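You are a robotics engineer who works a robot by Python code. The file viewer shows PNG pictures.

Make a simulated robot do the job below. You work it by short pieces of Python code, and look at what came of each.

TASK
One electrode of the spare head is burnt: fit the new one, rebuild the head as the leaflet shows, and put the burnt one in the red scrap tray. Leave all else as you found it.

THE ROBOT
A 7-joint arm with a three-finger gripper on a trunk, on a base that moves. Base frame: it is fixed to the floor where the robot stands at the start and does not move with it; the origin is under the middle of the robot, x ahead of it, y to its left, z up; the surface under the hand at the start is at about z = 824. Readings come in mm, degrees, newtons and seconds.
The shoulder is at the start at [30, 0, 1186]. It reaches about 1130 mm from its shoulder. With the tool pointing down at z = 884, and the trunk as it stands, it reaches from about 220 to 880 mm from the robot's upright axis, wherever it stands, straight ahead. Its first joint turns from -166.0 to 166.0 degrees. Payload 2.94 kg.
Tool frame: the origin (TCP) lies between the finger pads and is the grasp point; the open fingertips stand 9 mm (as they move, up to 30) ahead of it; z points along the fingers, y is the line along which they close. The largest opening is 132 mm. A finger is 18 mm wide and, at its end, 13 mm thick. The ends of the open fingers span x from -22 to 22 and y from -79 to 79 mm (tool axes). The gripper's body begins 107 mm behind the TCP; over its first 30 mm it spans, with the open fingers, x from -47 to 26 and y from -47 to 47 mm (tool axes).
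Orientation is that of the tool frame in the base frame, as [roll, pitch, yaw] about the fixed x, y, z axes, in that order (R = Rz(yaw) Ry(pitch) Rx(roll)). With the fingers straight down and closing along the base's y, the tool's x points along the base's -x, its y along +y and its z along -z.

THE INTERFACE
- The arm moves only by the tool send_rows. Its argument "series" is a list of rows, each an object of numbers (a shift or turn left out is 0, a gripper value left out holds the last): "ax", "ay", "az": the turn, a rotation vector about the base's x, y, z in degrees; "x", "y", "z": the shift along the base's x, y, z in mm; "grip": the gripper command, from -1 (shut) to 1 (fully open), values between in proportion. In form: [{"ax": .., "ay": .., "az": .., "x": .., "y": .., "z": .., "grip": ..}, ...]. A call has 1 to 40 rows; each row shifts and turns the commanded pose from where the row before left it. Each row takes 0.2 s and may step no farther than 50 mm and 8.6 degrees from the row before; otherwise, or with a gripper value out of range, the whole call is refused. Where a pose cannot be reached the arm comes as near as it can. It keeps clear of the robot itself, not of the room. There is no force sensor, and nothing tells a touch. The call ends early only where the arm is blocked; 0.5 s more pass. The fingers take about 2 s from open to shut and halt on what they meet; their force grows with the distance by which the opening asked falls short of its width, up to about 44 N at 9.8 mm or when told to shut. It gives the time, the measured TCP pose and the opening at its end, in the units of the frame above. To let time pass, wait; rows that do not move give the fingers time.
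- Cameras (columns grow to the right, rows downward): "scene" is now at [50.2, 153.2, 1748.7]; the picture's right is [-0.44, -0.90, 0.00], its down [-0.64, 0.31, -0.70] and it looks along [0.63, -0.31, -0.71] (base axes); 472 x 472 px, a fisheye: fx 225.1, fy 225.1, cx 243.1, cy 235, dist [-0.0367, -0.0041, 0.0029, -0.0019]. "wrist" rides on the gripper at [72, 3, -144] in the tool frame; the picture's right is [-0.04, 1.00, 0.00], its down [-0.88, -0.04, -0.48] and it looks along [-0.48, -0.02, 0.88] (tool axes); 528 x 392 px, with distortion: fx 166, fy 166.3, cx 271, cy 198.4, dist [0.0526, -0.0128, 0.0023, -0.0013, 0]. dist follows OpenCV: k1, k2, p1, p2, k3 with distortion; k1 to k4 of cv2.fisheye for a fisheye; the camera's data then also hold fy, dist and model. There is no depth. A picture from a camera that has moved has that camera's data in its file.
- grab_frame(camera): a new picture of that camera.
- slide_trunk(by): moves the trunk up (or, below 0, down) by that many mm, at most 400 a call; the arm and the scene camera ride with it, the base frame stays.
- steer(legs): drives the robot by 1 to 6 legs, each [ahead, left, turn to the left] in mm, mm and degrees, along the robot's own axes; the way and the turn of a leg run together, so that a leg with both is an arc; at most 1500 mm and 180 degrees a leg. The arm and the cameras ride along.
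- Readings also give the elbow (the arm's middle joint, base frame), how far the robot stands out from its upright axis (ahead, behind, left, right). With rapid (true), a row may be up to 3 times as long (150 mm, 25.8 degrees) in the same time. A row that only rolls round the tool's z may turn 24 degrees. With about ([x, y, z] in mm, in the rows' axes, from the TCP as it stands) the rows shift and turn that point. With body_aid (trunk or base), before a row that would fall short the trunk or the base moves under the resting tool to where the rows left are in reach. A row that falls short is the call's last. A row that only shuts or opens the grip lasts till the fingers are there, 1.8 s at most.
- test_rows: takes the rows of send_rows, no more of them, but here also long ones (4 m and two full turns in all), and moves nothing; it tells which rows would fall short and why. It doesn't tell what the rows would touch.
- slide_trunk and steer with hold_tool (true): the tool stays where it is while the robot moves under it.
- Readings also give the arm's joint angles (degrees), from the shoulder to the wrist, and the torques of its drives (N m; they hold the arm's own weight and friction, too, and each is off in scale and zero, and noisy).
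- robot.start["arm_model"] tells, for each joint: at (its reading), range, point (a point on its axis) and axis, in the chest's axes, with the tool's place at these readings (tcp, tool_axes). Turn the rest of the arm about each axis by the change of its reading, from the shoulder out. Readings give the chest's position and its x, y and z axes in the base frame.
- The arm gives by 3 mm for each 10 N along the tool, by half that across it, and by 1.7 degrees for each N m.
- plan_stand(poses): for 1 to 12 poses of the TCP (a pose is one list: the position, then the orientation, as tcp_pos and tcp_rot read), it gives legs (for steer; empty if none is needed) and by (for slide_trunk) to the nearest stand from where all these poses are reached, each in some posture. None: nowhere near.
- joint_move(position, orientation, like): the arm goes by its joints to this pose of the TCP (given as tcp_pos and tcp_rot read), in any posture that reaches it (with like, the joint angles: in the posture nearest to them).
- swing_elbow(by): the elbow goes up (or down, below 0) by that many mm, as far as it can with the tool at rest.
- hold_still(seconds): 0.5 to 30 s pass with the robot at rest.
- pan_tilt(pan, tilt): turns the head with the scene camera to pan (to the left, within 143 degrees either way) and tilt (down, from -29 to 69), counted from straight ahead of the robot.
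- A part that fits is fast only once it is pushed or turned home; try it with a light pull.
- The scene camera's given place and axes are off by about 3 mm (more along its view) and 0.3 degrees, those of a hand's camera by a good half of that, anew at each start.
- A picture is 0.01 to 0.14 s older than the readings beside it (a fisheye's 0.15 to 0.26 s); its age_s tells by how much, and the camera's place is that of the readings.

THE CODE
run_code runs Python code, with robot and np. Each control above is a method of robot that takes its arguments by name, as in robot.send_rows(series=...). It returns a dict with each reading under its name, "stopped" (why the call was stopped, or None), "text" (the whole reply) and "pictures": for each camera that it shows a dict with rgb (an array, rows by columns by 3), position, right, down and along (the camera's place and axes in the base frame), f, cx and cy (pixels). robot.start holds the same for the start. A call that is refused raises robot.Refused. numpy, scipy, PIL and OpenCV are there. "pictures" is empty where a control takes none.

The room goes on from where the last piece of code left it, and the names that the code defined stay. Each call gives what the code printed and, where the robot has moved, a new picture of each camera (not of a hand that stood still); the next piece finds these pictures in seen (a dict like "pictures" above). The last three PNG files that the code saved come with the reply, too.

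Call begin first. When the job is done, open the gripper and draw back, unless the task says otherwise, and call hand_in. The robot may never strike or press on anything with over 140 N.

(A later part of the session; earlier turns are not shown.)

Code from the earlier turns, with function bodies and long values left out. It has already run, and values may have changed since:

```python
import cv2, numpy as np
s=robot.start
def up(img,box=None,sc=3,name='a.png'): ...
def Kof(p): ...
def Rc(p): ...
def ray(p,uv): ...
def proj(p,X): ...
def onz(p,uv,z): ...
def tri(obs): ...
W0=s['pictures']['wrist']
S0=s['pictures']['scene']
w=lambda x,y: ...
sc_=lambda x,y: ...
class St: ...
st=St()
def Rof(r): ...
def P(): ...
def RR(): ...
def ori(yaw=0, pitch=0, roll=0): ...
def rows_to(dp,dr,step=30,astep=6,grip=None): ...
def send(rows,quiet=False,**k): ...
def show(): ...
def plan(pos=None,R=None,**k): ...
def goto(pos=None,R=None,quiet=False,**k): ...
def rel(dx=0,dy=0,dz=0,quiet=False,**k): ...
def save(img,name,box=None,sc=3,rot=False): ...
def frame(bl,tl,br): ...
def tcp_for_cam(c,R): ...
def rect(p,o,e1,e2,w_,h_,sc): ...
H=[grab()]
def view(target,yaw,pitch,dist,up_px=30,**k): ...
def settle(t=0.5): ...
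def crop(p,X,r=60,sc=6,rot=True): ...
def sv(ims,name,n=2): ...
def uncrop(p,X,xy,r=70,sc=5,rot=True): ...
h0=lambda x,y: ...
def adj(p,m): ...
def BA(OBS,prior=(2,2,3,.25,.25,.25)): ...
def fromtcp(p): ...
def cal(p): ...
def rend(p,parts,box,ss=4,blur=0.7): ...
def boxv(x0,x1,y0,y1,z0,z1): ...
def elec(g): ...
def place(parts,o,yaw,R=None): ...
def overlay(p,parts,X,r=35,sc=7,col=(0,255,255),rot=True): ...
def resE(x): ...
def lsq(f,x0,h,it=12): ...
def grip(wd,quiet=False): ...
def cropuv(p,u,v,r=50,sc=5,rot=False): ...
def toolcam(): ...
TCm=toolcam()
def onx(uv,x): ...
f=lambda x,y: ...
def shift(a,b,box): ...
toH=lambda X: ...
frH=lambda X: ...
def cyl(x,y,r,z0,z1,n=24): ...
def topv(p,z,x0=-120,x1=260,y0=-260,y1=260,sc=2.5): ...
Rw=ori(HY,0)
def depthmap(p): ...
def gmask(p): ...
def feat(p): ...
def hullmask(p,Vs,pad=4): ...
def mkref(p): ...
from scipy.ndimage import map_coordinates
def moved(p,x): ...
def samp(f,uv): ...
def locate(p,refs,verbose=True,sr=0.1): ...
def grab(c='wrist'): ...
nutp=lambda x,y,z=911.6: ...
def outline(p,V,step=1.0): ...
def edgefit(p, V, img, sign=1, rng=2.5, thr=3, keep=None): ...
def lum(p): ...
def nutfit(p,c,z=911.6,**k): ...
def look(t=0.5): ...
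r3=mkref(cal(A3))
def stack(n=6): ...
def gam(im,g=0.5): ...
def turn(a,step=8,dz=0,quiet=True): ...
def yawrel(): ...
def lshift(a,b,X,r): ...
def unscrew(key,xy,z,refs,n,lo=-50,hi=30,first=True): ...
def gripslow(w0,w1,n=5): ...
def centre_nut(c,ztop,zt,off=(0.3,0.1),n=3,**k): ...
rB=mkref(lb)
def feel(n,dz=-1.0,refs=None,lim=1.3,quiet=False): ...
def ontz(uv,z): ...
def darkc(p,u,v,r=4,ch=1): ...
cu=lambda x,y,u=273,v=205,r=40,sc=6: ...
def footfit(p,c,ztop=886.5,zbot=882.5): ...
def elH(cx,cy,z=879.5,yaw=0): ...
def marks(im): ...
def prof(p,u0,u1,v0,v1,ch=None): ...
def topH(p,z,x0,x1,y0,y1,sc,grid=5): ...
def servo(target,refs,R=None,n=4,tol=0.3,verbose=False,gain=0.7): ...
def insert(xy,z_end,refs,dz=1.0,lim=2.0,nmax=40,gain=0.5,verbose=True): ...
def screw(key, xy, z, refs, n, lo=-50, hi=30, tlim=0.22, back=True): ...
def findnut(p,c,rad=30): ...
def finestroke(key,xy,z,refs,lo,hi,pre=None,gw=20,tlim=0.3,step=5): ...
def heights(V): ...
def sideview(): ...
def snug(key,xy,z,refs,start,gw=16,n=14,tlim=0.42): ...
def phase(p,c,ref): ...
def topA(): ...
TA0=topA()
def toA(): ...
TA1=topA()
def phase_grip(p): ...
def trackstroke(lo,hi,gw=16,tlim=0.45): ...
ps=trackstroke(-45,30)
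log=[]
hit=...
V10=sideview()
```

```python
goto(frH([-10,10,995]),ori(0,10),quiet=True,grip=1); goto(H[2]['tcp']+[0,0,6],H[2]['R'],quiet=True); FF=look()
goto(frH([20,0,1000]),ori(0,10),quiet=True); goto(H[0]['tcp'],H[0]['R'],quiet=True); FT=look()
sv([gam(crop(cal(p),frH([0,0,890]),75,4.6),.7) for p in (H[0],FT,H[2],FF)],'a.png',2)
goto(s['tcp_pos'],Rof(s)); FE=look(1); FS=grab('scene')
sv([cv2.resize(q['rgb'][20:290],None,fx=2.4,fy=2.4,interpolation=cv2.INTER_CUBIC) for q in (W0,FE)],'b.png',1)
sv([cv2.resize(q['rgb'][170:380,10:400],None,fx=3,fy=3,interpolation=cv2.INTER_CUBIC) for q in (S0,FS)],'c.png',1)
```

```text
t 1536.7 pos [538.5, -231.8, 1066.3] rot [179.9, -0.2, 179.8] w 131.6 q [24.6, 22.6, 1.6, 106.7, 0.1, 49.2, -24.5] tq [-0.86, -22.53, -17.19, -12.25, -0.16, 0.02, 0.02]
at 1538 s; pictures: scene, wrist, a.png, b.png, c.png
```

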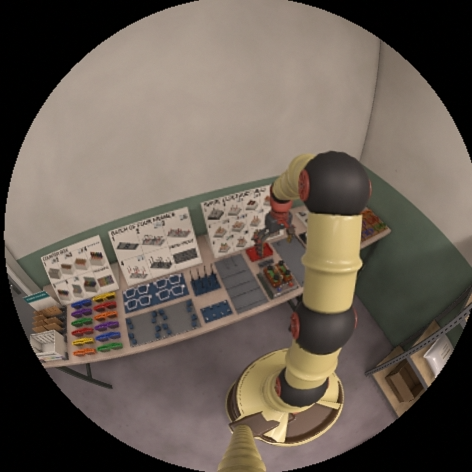

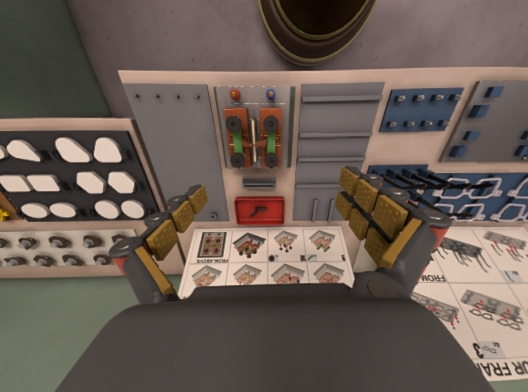

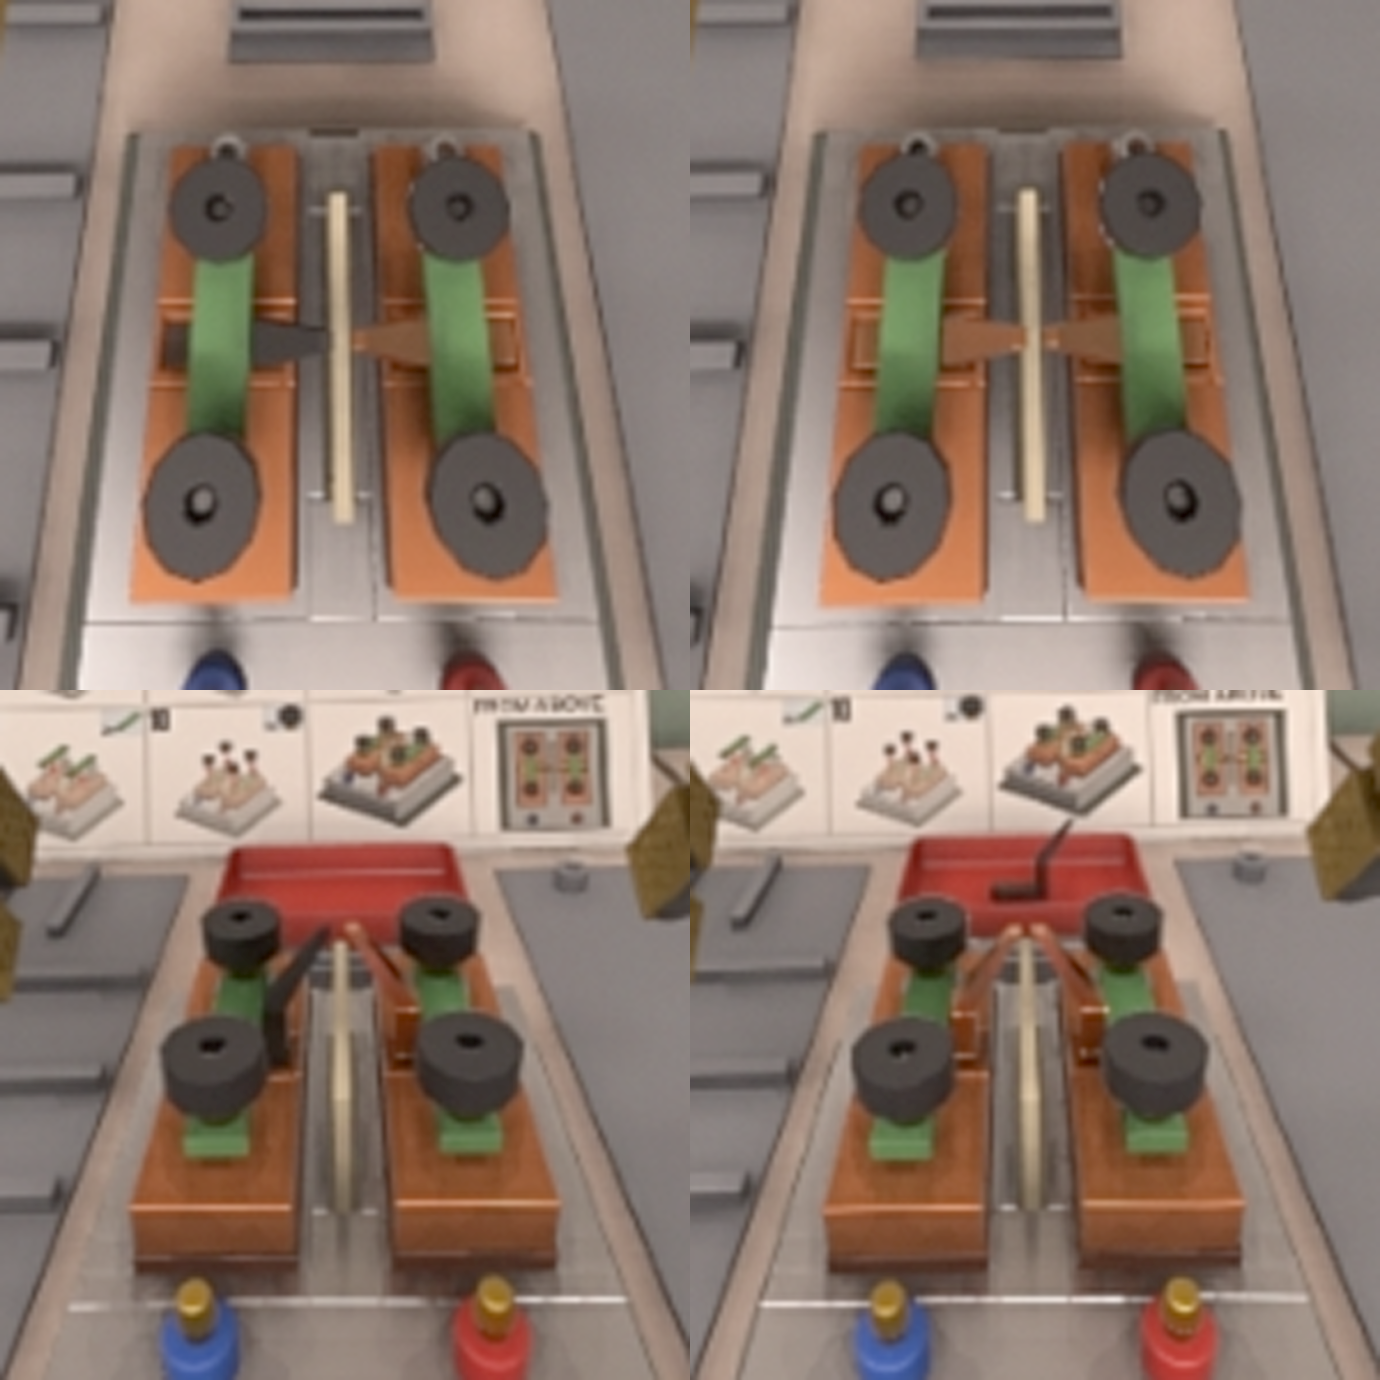

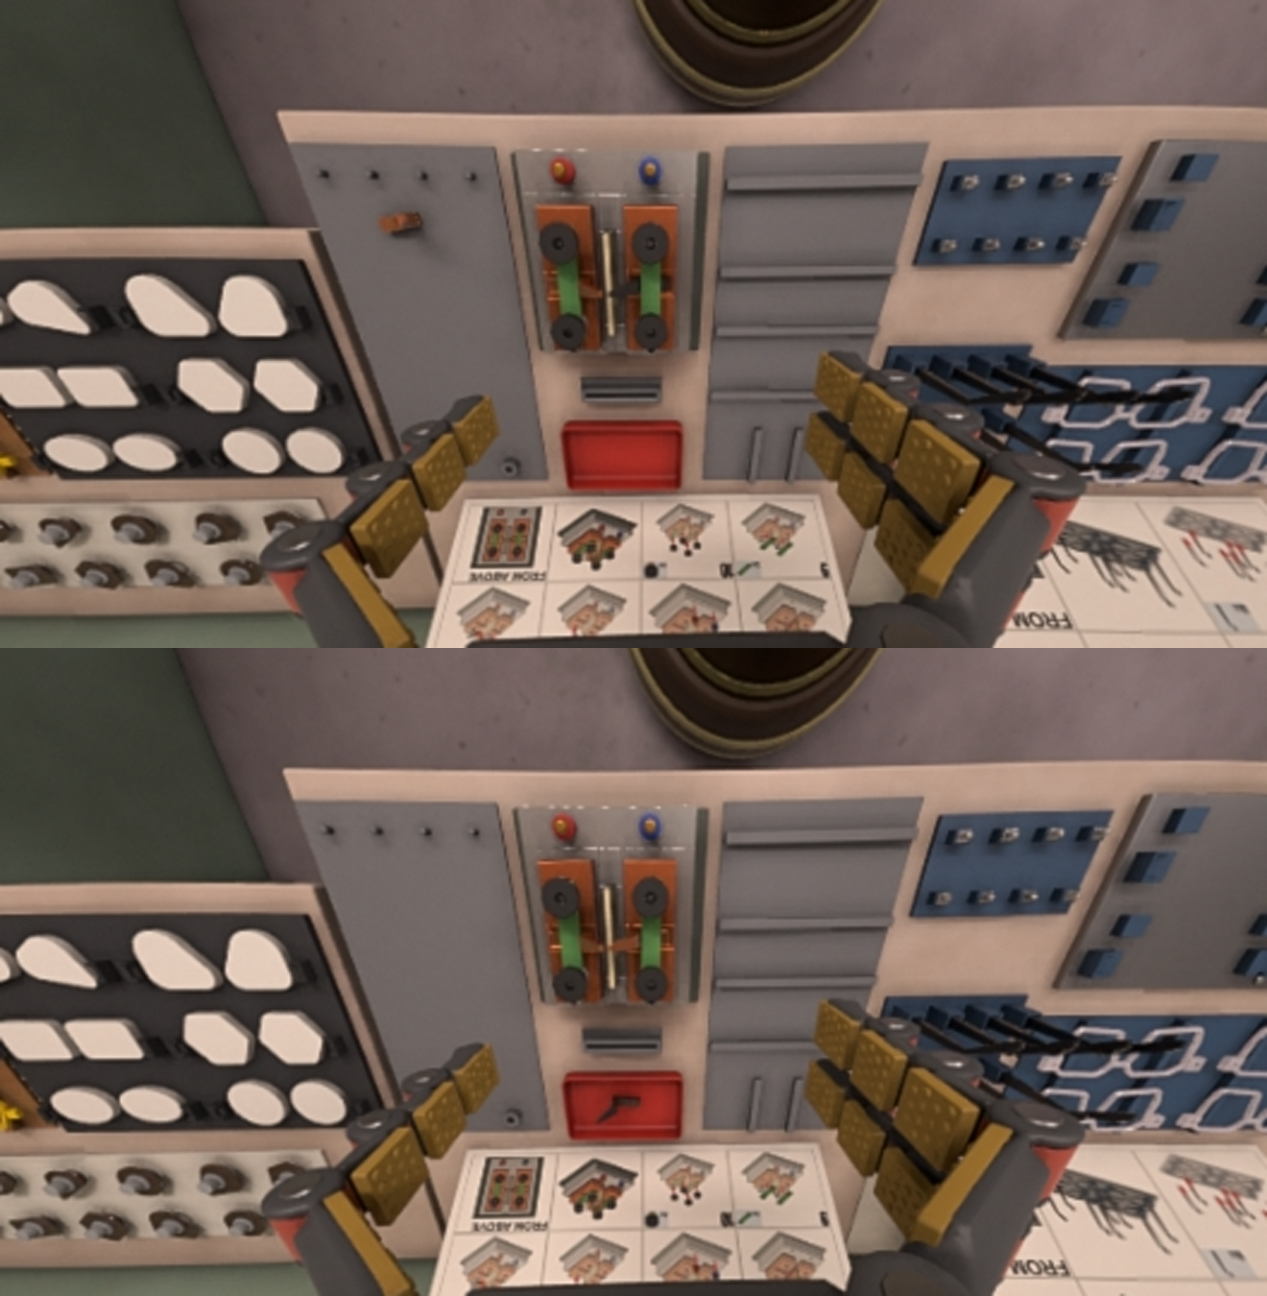

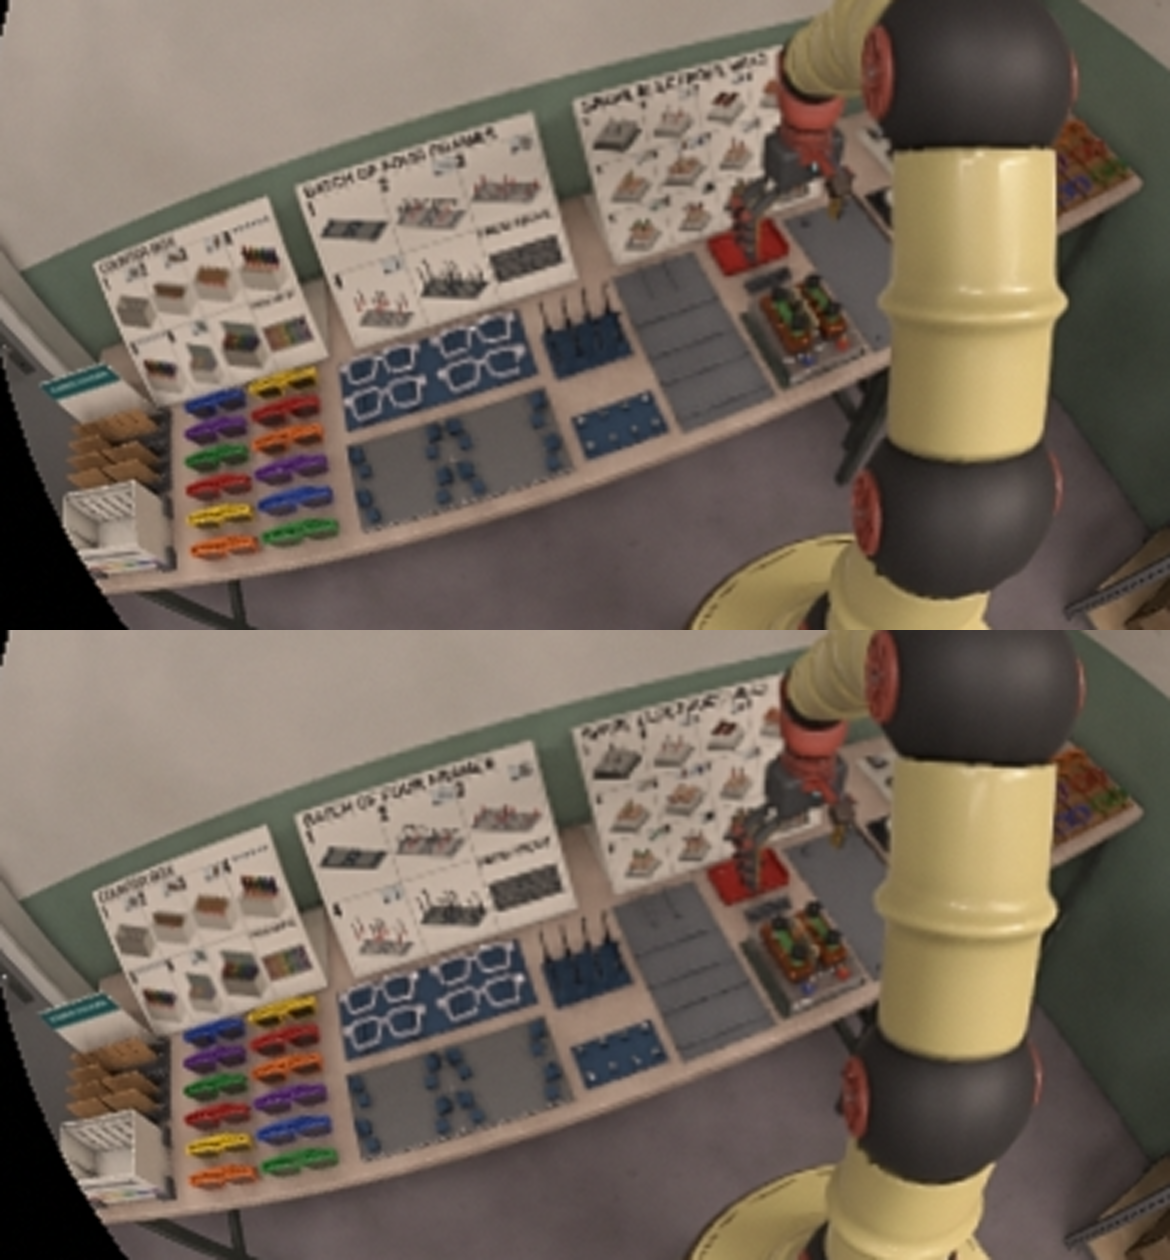

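Request:
hand_in()

```text
Handed in.
```

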